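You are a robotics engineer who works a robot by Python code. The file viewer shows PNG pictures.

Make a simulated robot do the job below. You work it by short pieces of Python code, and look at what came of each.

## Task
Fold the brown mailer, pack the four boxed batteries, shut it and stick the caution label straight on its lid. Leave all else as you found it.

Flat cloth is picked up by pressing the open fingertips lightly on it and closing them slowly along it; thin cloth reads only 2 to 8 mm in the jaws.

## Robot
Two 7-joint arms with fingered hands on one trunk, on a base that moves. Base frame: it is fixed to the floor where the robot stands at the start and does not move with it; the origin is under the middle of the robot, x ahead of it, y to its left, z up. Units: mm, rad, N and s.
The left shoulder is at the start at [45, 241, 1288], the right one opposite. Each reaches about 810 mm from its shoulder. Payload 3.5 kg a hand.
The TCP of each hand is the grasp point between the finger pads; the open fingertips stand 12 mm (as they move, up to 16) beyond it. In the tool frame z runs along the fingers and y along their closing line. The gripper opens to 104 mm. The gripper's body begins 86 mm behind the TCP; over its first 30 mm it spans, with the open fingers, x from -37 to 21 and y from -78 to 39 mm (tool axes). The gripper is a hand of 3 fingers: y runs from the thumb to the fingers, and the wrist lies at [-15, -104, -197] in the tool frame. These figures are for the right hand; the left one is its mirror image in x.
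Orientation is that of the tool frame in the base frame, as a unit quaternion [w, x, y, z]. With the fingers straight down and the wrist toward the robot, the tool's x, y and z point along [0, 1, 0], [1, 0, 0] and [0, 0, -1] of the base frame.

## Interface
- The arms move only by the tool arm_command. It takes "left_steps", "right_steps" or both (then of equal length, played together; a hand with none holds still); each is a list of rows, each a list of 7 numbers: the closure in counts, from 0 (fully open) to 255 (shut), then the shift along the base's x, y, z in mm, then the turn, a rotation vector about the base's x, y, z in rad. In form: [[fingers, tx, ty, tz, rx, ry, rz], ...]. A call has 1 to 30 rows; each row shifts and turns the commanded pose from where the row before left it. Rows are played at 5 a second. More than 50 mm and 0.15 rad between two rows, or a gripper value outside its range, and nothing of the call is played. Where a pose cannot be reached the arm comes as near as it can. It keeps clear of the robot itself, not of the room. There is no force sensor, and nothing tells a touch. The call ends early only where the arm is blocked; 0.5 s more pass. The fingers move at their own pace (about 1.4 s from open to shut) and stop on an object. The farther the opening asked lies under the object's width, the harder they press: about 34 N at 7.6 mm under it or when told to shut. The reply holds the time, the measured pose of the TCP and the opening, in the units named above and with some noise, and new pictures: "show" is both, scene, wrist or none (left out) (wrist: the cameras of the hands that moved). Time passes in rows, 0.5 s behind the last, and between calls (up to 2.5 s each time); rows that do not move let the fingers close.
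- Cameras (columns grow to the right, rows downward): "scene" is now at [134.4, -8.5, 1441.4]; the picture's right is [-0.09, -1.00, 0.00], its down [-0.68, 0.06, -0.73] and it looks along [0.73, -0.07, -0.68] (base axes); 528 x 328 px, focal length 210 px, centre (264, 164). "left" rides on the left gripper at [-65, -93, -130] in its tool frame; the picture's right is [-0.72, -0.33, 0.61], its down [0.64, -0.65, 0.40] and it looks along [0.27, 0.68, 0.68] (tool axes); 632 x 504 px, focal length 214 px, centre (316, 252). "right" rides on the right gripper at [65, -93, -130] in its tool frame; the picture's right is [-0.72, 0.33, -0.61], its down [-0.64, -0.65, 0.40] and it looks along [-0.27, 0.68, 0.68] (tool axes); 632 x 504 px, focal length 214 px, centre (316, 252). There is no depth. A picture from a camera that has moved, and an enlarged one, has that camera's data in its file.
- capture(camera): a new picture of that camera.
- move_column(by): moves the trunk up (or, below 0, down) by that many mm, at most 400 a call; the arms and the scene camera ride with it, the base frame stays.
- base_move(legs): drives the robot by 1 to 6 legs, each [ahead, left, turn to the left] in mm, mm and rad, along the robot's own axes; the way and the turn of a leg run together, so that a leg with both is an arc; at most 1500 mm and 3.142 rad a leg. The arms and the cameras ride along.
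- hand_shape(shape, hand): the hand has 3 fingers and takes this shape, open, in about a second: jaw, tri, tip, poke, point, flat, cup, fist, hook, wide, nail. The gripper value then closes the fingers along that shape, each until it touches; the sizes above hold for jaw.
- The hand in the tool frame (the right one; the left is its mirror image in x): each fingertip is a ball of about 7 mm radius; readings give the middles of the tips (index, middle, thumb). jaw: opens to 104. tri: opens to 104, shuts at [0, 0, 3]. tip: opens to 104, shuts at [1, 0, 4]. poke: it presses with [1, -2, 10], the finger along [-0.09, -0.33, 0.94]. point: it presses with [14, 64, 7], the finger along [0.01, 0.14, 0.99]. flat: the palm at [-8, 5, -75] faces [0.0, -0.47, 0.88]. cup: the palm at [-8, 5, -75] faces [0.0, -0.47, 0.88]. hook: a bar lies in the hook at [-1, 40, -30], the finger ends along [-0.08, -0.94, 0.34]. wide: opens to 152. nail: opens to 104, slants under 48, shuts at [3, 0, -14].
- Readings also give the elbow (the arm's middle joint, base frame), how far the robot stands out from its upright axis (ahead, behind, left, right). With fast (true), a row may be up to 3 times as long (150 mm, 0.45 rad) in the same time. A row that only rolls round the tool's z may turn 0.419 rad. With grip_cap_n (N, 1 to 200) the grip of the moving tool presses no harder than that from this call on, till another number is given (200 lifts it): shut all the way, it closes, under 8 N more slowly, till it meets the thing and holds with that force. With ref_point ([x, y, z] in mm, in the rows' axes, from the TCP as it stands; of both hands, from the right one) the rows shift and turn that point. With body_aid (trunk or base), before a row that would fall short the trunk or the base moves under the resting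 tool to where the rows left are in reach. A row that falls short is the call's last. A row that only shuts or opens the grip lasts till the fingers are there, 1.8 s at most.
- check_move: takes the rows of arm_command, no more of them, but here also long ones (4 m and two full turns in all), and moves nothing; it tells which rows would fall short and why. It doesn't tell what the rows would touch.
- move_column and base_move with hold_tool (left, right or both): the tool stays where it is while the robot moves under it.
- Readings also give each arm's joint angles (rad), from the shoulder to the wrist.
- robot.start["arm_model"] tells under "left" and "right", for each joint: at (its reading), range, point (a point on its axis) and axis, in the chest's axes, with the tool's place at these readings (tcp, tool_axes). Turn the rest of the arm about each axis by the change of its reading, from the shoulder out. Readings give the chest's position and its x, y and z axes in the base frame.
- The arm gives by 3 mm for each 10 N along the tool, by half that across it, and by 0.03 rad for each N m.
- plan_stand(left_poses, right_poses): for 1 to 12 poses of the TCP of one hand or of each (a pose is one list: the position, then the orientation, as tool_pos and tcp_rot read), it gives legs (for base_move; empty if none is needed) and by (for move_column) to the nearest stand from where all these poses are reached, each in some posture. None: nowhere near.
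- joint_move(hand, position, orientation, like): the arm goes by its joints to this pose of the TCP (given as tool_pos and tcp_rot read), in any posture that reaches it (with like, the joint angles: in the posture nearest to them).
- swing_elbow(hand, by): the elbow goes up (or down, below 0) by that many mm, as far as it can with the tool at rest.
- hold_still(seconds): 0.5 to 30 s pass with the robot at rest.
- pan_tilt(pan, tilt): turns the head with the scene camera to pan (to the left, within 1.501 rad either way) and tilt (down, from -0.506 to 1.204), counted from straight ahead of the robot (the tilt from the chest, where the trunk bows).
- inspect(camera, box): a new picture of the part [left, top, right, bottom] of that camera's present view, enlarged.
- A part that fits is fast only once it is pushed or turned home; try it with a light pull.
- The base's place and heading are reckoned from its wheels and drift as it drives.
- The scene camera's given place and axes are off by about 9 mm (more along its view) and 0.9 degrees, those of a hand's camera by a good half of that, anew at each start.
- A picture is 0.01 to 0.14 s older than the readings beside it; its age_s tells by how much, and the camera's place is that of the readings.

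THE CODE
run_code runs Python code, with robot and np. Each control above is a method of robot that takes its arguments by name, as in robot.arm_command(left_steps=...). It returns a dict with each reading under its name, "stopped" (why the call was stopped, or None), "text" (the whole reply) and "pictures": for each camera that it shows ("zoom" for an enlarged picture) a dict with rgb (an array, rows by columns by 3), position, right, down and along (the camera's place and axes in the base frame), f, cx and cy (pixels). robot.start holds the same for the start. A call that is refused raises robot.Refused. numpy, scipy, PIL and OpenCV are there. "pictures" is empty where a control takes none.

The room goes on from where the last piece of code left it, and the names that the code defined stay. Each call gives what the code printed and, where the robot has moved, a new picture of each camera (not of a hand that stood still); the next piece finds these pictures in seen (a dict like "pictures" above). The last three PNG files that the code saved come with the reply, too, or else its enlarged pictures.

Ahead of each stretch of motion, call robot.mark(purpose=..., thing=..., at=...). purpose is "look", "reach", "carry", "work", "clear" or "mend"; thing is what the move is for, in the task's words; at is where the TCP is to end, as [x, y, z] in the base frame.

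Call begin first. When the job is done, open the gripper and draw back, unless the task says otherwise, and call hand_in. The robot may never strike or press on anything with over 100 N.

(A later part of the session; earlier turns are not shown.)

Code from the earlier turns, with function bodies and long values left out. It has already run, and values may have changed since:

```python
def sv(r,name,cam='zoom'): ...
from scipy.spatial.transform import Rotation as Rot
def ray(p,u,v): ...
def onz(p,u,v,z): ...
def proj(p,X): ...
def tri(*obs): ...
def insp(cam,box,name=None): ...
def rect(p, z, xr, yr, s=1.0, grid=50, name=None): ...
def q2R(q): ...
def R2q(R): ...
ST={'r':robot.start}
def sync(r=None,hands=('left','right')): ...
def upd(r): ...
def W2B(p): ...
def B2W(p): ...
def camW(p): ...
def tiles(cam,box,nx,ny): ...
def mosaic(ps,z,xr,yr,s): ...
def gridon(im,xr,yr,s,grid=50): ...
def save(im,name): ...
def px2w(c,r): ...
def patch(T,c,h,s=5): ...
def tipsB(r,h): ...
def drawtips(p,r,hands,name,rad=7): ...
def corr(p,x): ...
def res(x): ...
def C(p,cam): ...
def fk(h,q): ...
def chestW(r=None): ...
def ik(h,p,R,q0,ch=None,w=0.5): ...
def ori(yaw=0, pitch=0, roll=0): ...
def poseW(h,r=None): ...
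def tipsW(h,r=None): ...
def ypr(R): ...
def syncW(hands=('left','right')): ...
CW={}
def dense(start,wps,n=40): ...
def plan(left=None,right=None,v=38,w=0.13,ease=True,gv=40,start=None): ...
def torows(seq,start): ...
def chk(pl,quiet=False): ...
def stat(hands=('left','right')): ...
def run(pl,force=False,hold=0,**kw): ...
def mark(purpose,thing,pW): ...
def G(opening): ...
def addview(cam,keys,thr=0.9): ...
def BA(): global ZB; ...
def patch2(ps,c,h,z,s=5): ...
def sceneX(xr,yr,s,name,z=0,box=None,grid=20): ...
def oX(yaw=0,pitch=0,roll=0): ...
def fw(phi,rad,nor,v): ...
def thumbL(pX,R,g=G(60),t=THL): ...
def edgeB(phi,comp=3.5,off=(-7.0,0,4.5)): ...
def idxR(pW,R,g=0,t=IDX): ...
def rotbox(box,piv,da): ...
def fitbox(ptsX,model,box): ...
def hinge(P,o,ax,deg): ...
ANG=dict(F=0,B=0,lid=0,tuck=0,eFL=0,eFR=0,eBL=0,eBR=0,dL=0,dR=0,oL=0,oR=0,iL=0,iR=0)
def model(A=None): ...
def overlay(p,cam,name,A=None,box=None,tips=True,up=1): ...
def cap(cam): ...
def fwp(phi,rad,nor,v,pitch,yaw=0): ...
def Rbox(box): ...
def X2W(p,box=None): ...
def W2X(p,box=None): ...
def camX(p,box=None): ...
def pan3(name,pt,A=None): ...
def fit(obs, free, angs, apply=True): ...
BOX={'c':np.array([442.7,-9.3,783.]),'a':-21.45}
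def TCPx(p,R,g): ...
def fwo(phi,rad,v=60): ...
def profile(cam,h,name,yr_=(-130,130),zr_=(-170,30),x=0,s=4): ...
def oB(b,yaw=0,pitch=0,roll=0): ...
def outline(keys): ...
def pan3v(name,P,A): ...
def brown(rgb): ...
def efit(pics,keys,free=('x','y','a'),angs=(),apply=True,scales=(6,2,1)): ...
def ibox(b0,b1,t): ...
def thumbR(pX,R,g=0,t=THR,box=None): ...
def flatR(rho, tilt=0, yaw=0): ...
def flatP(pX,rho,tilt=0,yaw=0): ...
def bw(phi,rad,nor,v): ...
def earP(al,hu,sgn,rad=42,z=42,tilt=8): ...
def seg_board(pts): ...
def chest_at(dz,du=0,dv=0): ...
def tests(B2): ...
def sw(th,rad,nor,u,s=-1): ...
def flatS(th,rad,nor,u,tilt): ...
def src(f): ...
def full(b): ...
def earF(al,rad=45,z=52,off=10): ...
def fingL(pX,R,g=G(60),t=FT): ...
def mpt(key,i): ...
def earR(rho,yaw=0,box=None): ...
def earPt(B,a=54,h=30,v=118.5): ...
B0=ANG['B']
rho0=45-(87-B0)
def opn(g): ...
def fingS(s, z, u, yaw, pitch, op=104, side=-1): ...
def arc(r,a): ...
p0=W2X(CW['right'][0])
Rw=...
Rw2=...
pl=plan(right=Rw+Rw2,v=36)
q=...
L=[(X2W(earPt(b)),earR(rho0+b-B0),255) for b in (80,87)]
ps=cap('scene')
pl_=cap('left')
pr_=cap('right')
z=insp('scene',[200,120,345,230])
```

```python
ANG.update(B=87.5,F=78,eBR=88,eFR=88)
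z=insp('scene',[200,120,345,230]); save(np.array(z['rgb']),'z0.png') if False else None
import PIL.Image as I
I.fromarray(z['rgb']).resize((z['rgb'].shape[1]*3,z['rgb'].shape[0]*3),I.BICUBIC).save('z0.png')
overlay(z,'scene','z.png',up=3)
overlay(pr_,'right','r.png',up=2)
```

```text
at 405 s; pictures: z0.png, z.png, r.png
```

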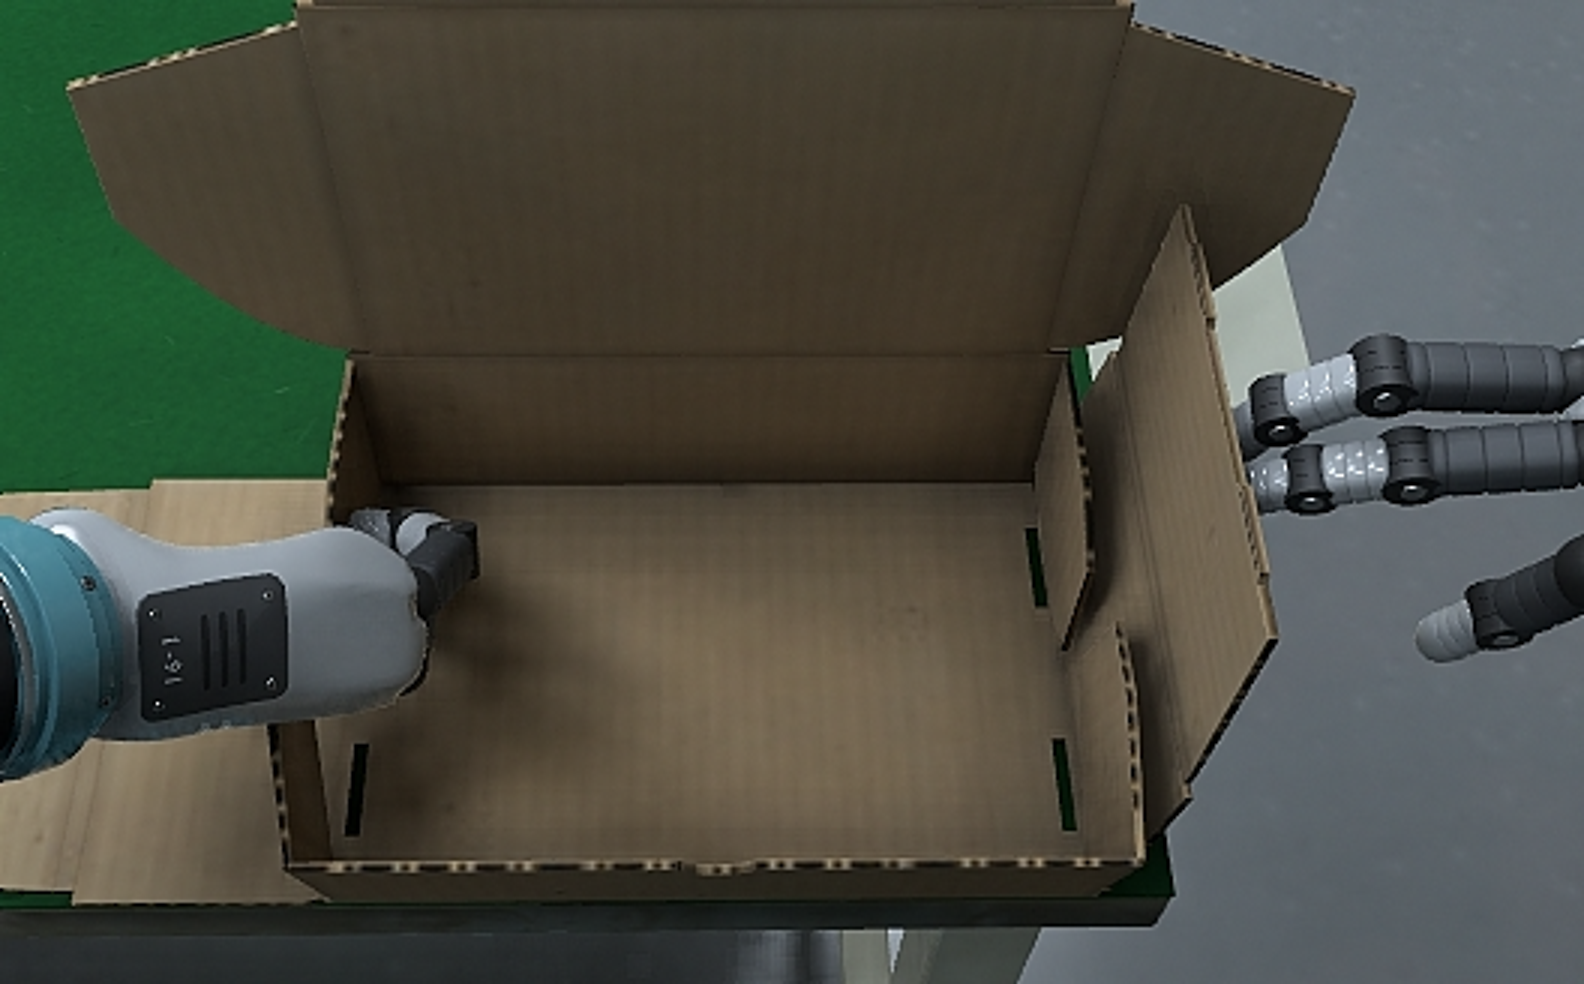

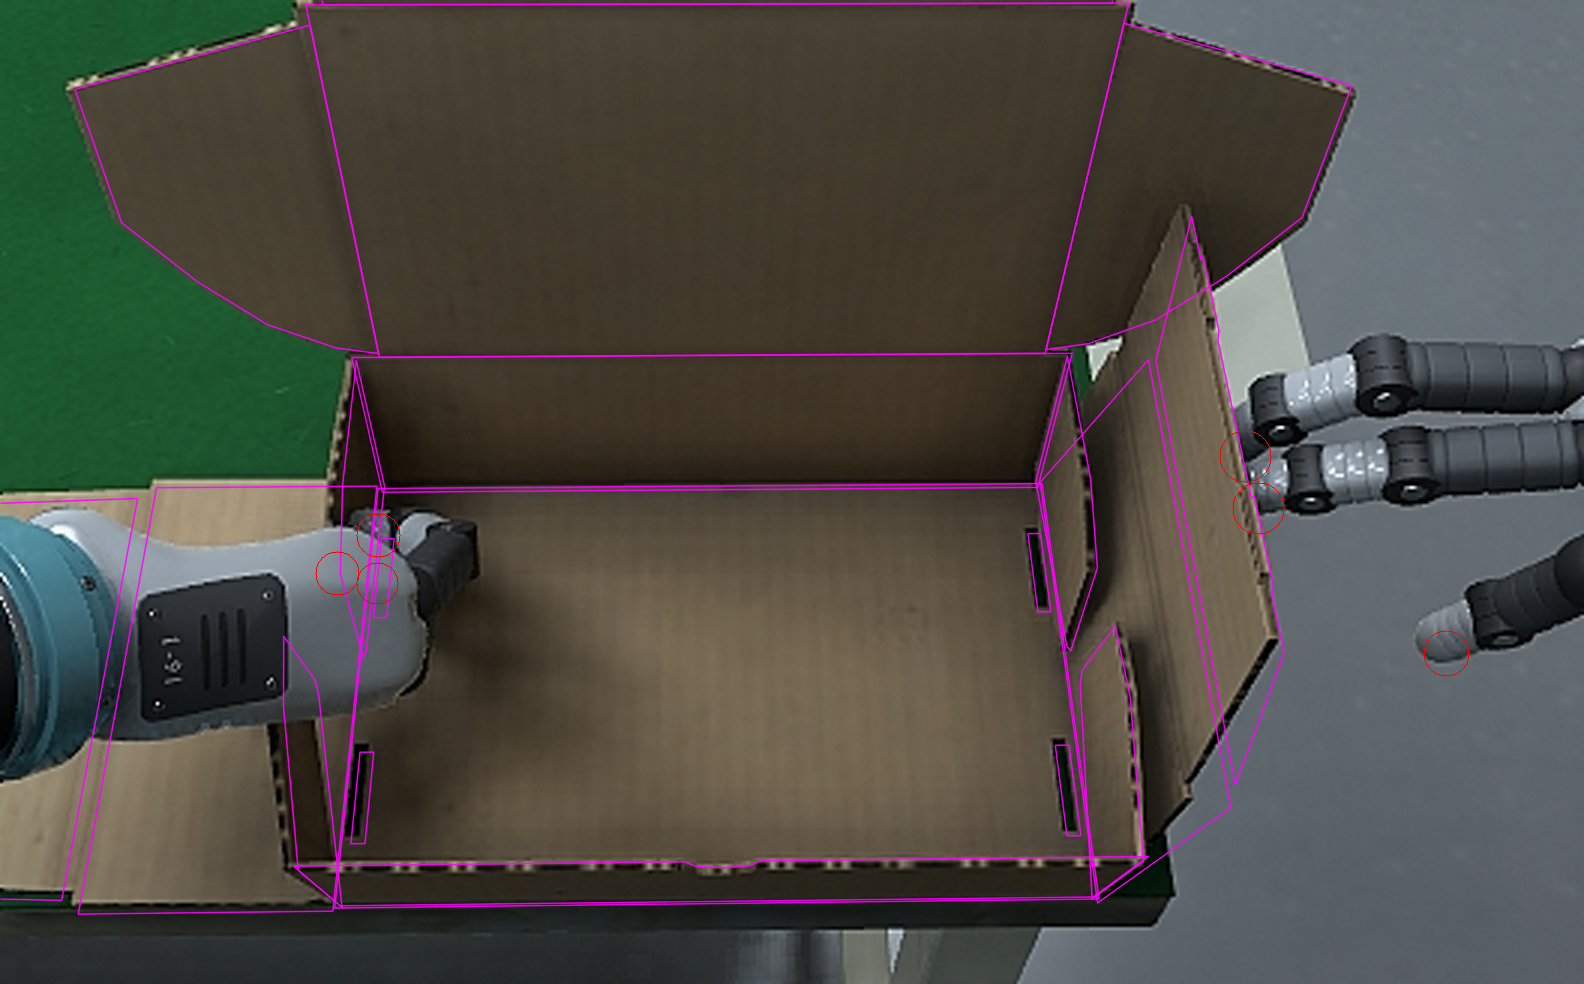

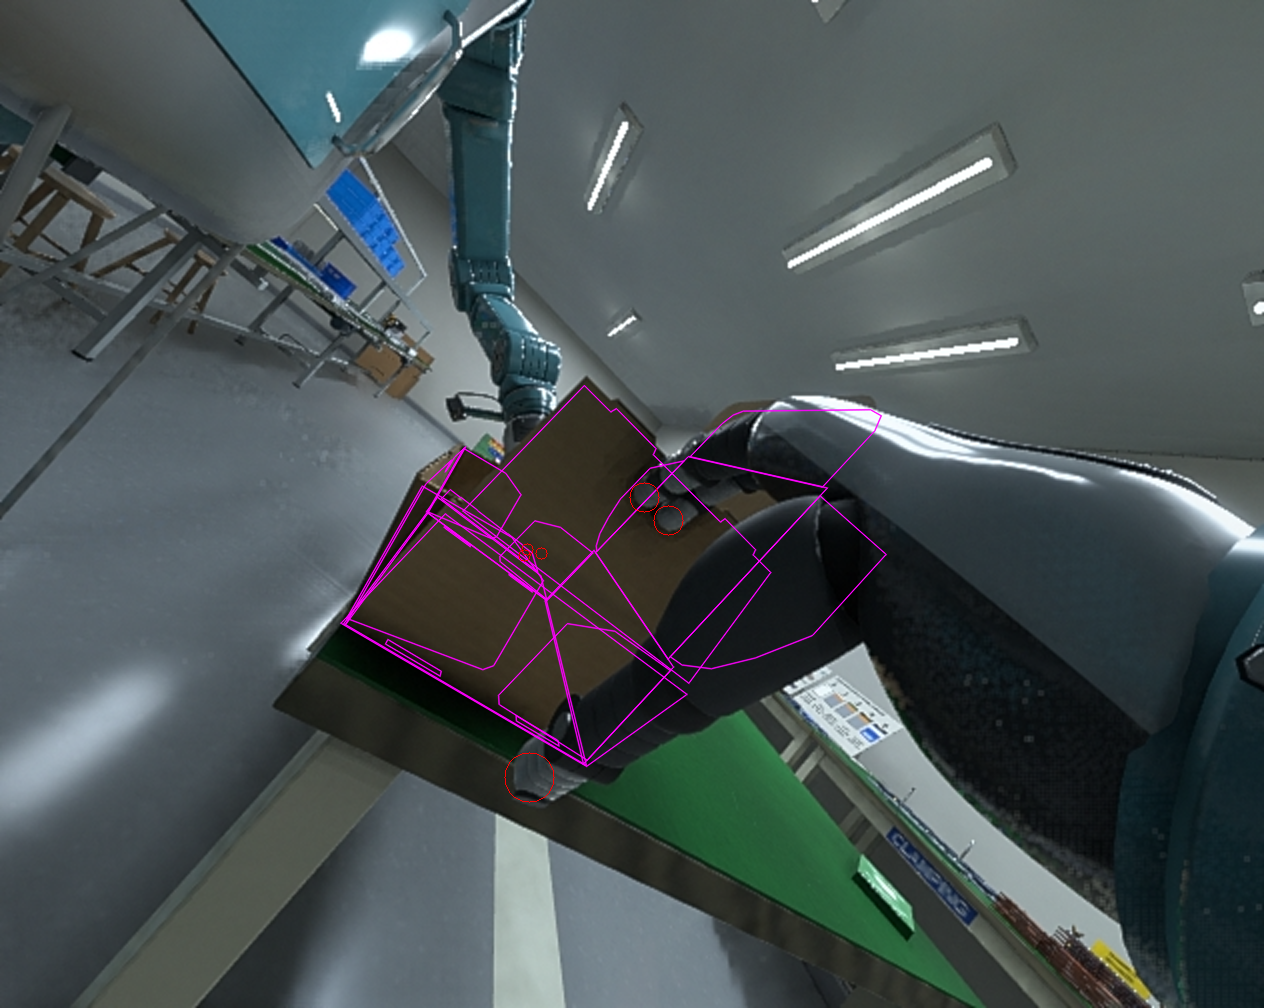

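```python
BOX['c']=BOX['c']+np.array([1.2,1.2,0])
def rollpt(phi,ri=54,H=(-1,82),off=9):
    a=np.radians(phi); return (H[0]-ri*np.sin(a)+off*np.cos(a), H[1]+ri*np.cos(a)+off*np.sin(a))
# left: continue its own arc by 3 degrees about the back crease
def rotB(pose,db):
    piv=X2W([77.5,0,0]); ax=Rbox(BOX).apply([0,-1,0]); Q=Rot.from_rotvec(ax*np.radians(db))
    return (piv+Q.apply(pose[0]-piv),Q*pose[1],pose[2])
lp=rotB(CW['left'],3); print(W2X(CW['left'][0]),W2X(lp[0]))
Rw=[fingS(12,137,-6,88,46),fingS(-3,135,-5,90,45),fingS(-19,131,-5,90,44)]
mark('work','roll the right inner wall of the mailer',Rw[-1][0])
run(plan(left=[lp,lp,lp],right=Rw,v=8,w=0.05))
ANG.update(B=90,oR=92,iR=25,F=79)
z=insp('scene',[200,120,345,230]); pl_=cap('left'); pr_=cap('right')
def big(p,name,k=3):
    I.fromarray(p['rgb']).resize((p['rgb'].shape[1]*k,p['rgb'].shape[0]*k),I.BICUBIC).save(name)
overlay(z,'scene','z.png',up=3)
overlay(pl_,'left','l.png',up=2)
overlay(pr_,'right','r.png',up=2)
```

```text
[ 23.927 117.317  32.785] [ 22.285 117.317  29.936]
left p [400.1   9.  814.1] ypr [-88.9   0.5  48.5] err [ 0.5 -0.4  1.2] rot err [-0.3 -0.5 -0.1] open 4.7 tips [[-4.7, 5.9, 3.3], [11.5, 6.6, 2.3], [-1.4, -5.6, 1.7]] q [ 0.67  0.83 -1.25  1.95  0.17 -0.46 -0.34] elbow [ 121.  343. 1031.]
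right p [ 374.4 -256.6  877.2] ypr [90.9 44.4 -0. ] err [ 0.7 -2.   1.4] rot err [ 0.4 -0.   0.1] open 103.2 tips [[5.8, 57.7, 3.5], [-11.0, 59.6, 3.1], [0.2, -60.7, 2.2]] q [ 0.48  0.49 -0.26  1.29  1.96 -1.5  -1.57] elbow [ 114. -478.  971.]
at 407 s; pictures: scene, right, left, z.png, l.png, r.png
```

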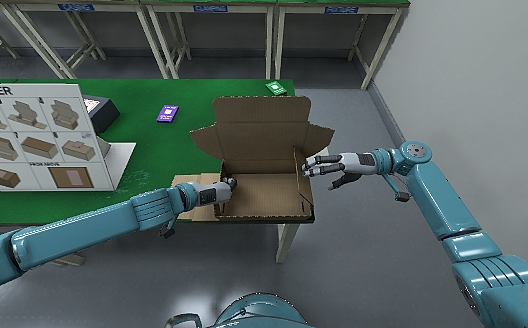

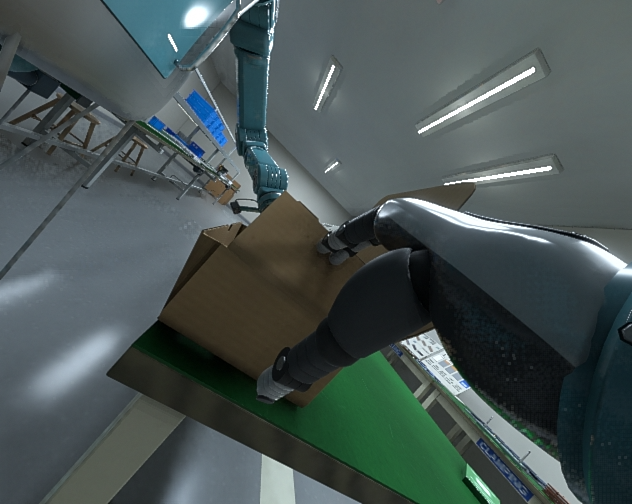

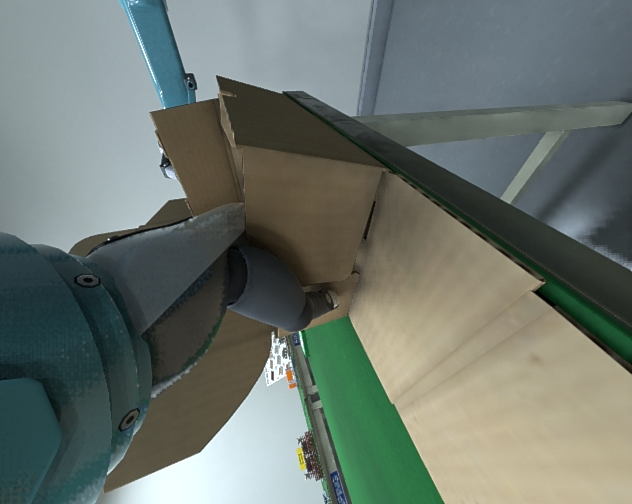

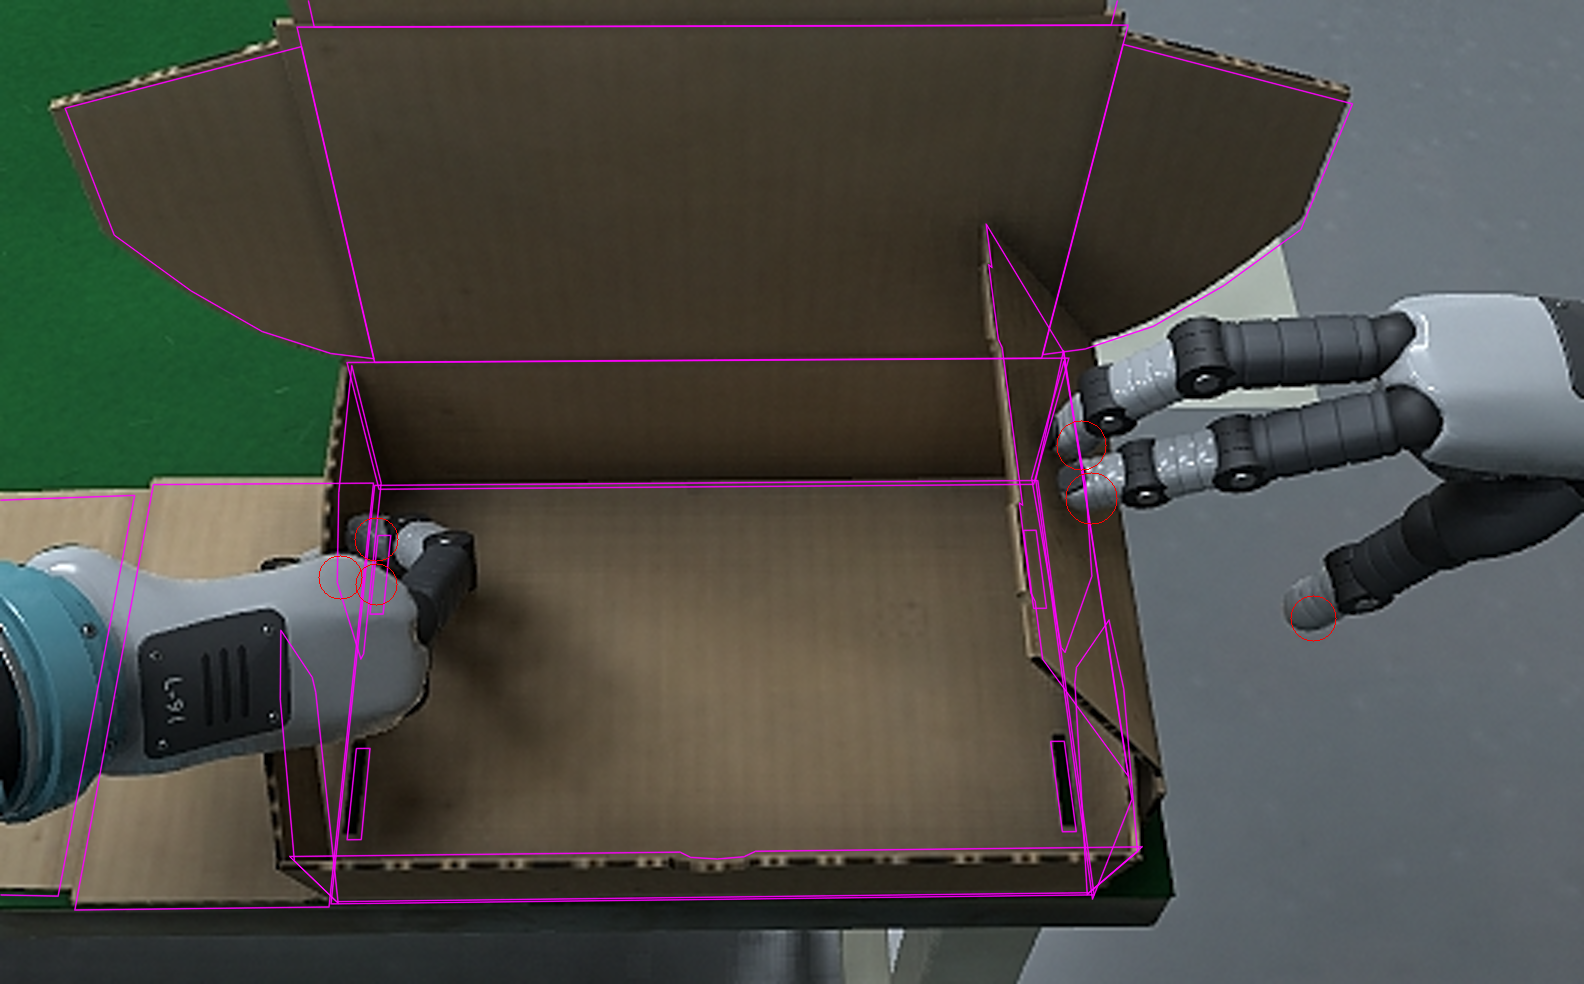

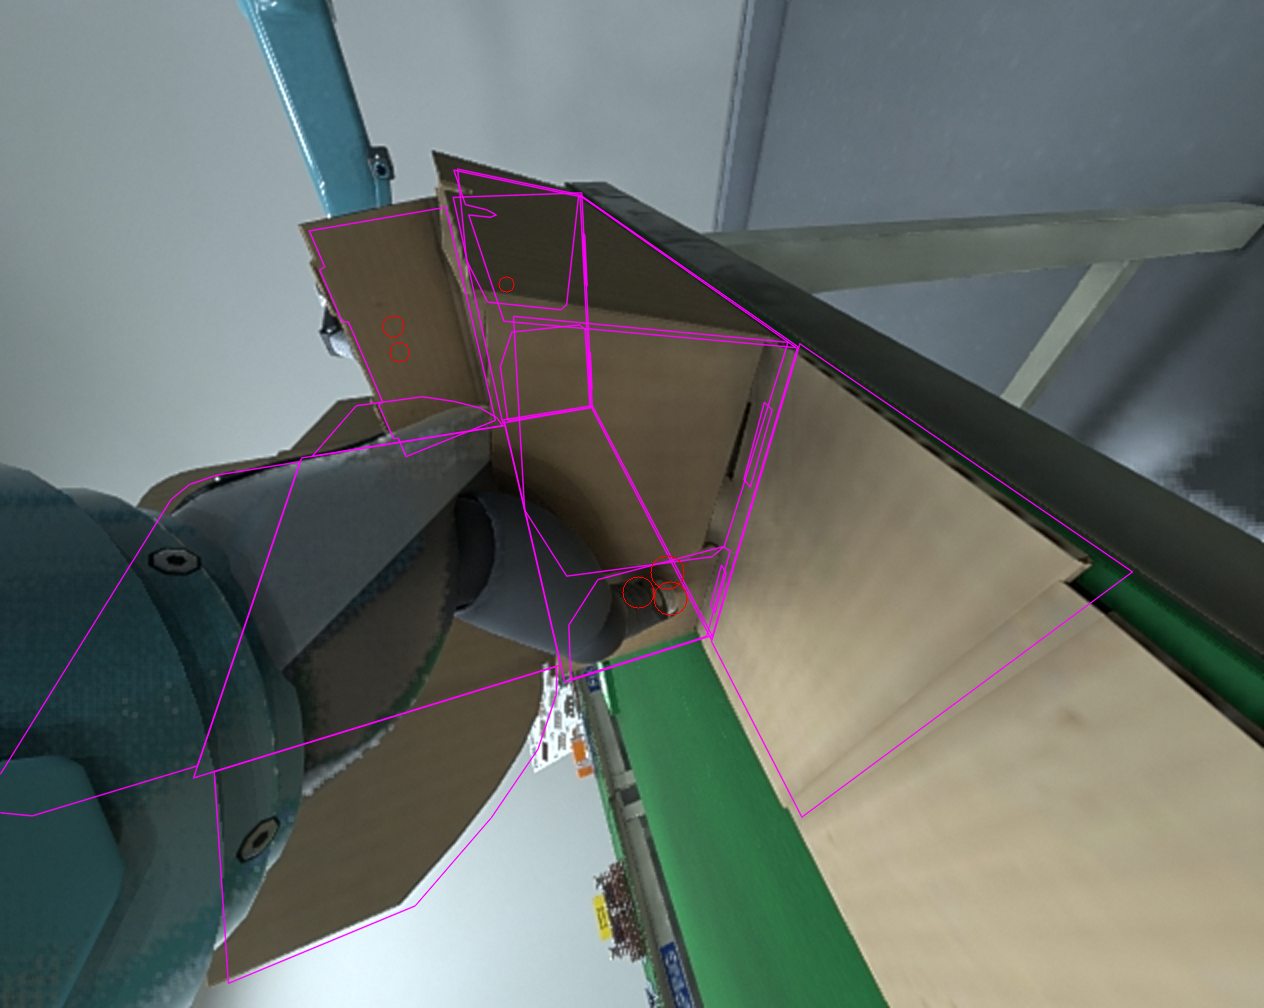

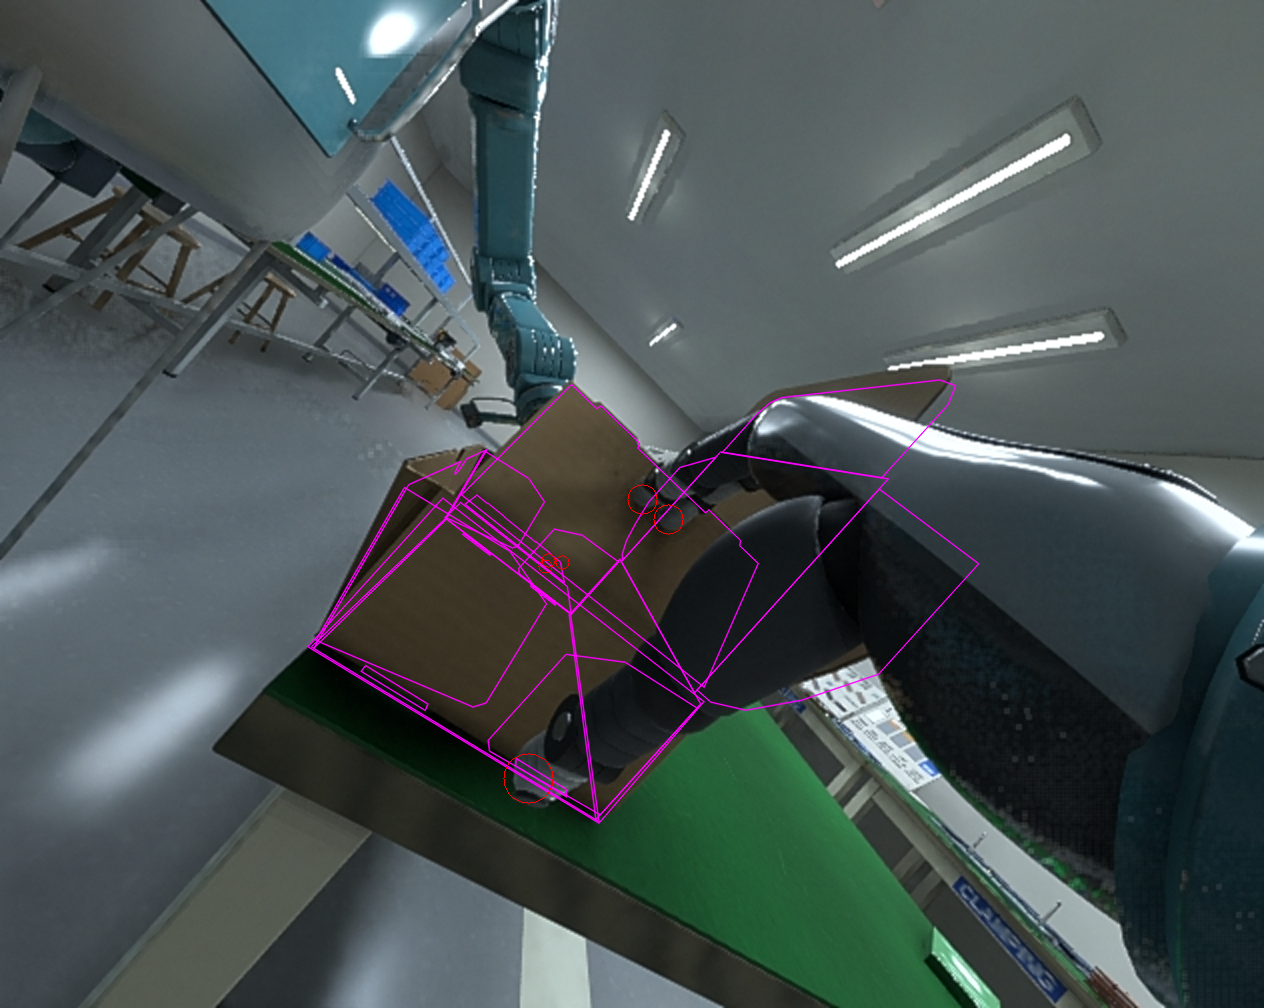

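```python
def vp(F,T,u=-5,side=-1,yaw=90):
    d=np.hypot(T[0]-F[0],T[1]-F[1]); pit=np.degrees(np.arctan2(F[1]-T[1],T[0]-F[0]))
    return fingS(F[0],F[1],u,yaw,pit,op=min(104,d-13.5),side=side)
ROLL=[((-41,119),(45,48)),((-53,103),(18,44)),((-57,88),(9.5,42)),((-57,68),(9.5,40)),((-49.5,48),(9.5,36))]
Rw=[vp(F,T) for F,T in ROLL]
pl=plan(right=Rw,v=10,w=0.06,gv=11,ease=False)
print([round(x[2]) for x in pl['right']])
mark('work','roll the right inner wall of the mailer',Rw[-1][0])
run(pl)
ANG.update(B=90,oR=90,iR=135,F=80)
z=insp('scene',[200,120,345,230]); pl_=cap('left'); pr_=cap('right')
big(z,'z.png'); overlay(pl_,'left','l.png',up=2); overlay(pr_,'right','r.png',up=2)
```

```text
[6, 13, 23, 33, 44, 55, 66, 77, 88, 95, 101, 107, 114, 123, 132, 140]
right p [ 374.5 -208.9  842.2] ypr [90.7 14.  -0.6] err [ 1.4  0.7 13.7] rot err [ 2.5 -0.6 -0.1] open 62.0 tips [[6.8, 39.8, 3.1], [-11.4, 41.9, 2.6], [0.3, -33.5, 3.3]] q [ 0.59  0.51 -0.57  1.58  1.45 -1.3  -1.13] elbow [ 138. -476.  985.]
at 413 s; pictures: scene, right, z.png, l.png, r.png
```

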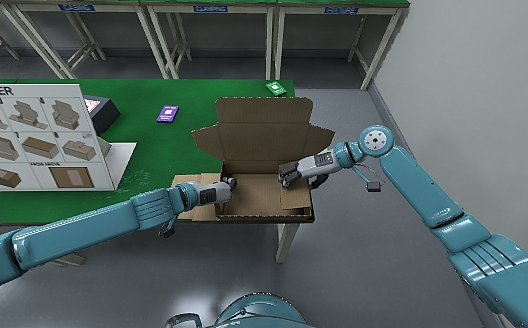

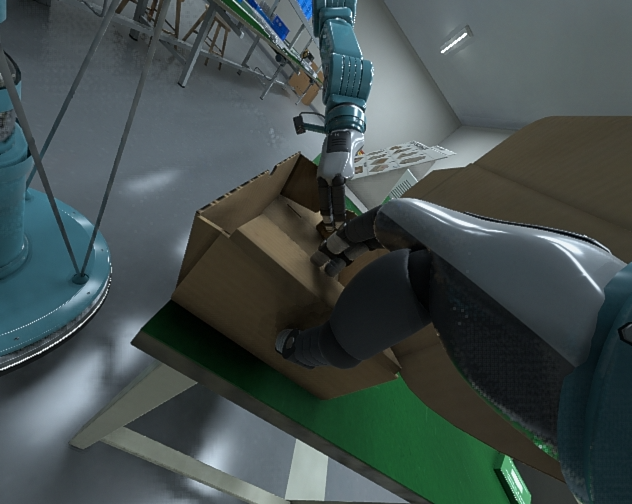

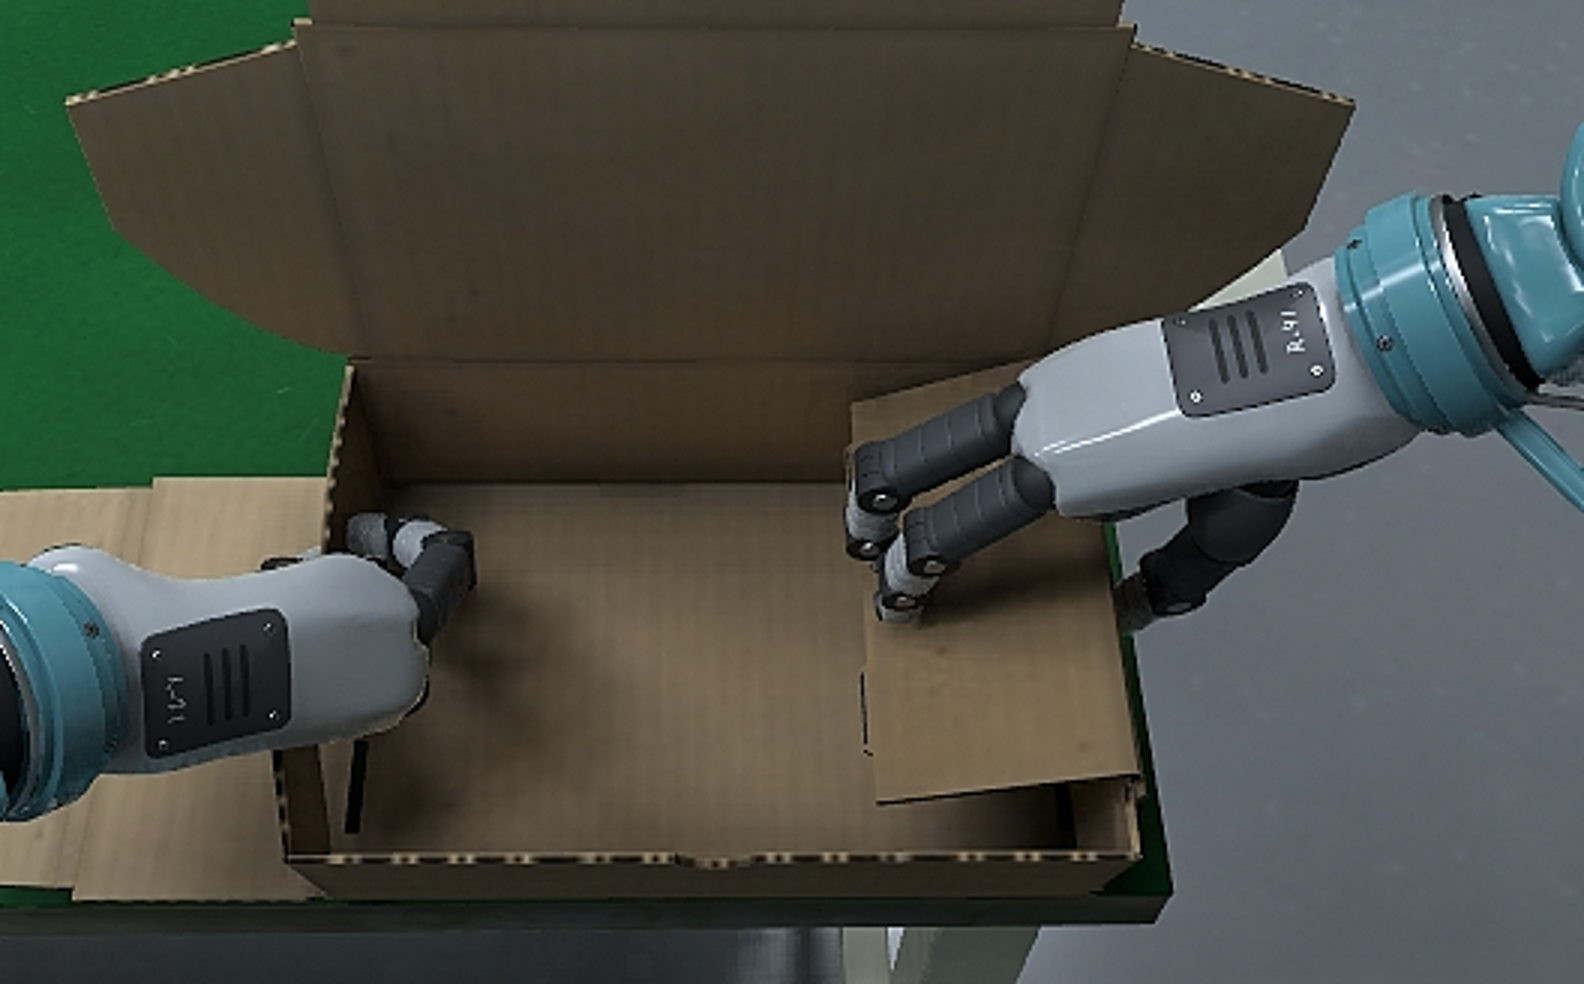

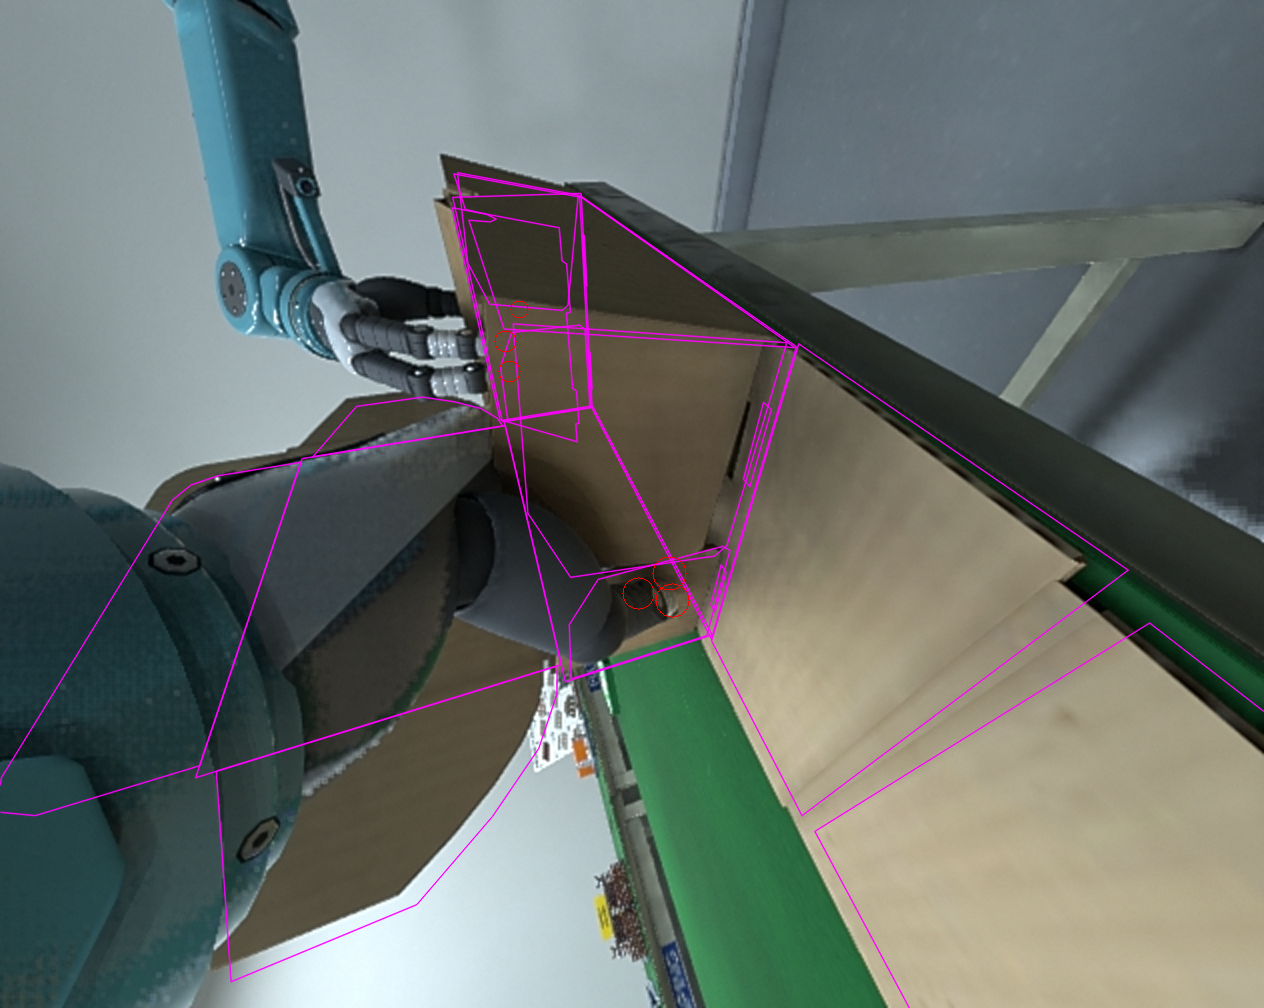

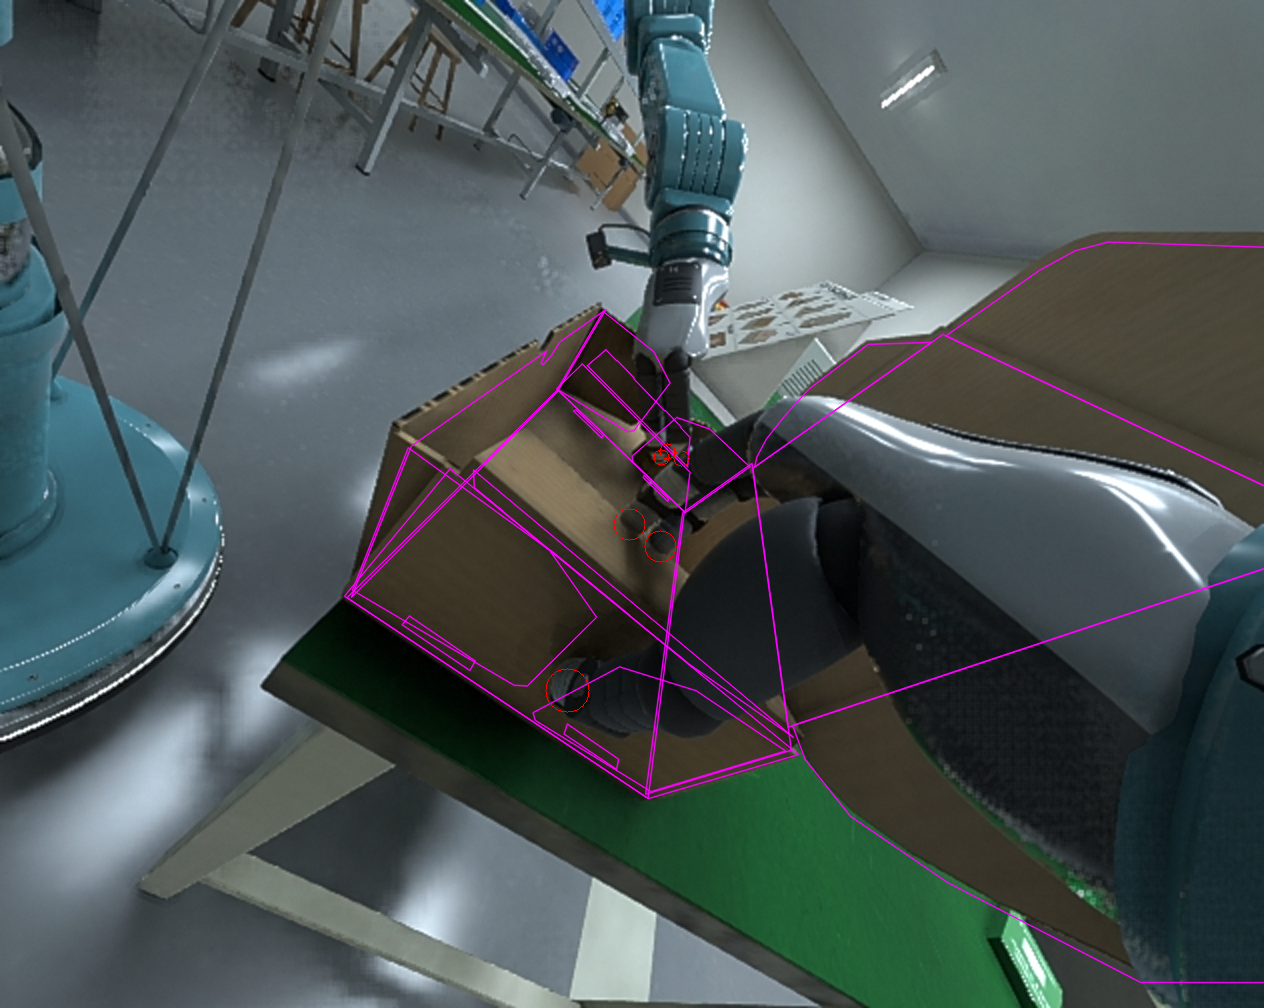

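```python
z1=insp('scene',[270,150,330,225]); z2=insp('right',[180,180,300,280]); z3=insp('left',[195,60,275,220])
p,R,g=CW['right']
back=(p+np.array([0,0,10.5]),R,g)
mark('mend','ease off the right inner wall',back[0])
run(plan(right=[back],v=8))
big(z1,'z1.png',3); big(z2,'z2.png',2); big(z3,'z3.png',2)
print([W2X(t).round(1) for t in tipsW('right')])
```

```text
right p [ 374.2 -208.9  844.7] ypr [90.9 12.8 -0.4] err [1.2 0.6 5.7] rot err [ 1.3 -0.4  0.1] open 62.7 tips [[6.8, 39.8, 3.1], [-11.4, 41.9, 2.6], [0.3, -33.5, 3.3]] q [ 0.6   0.51 -0.58  1.6   1.44 -1.31 -1.1 ] elbow [ 141. -479.  986.]
[array([-13.1, -61.1,  67.4]), array([  5.1, -59.2,  68.5]), array([  -6.4, -132.6,   51.1])]
at 418 s; pictures: scene, z1.png, z2.png, z3.png
```

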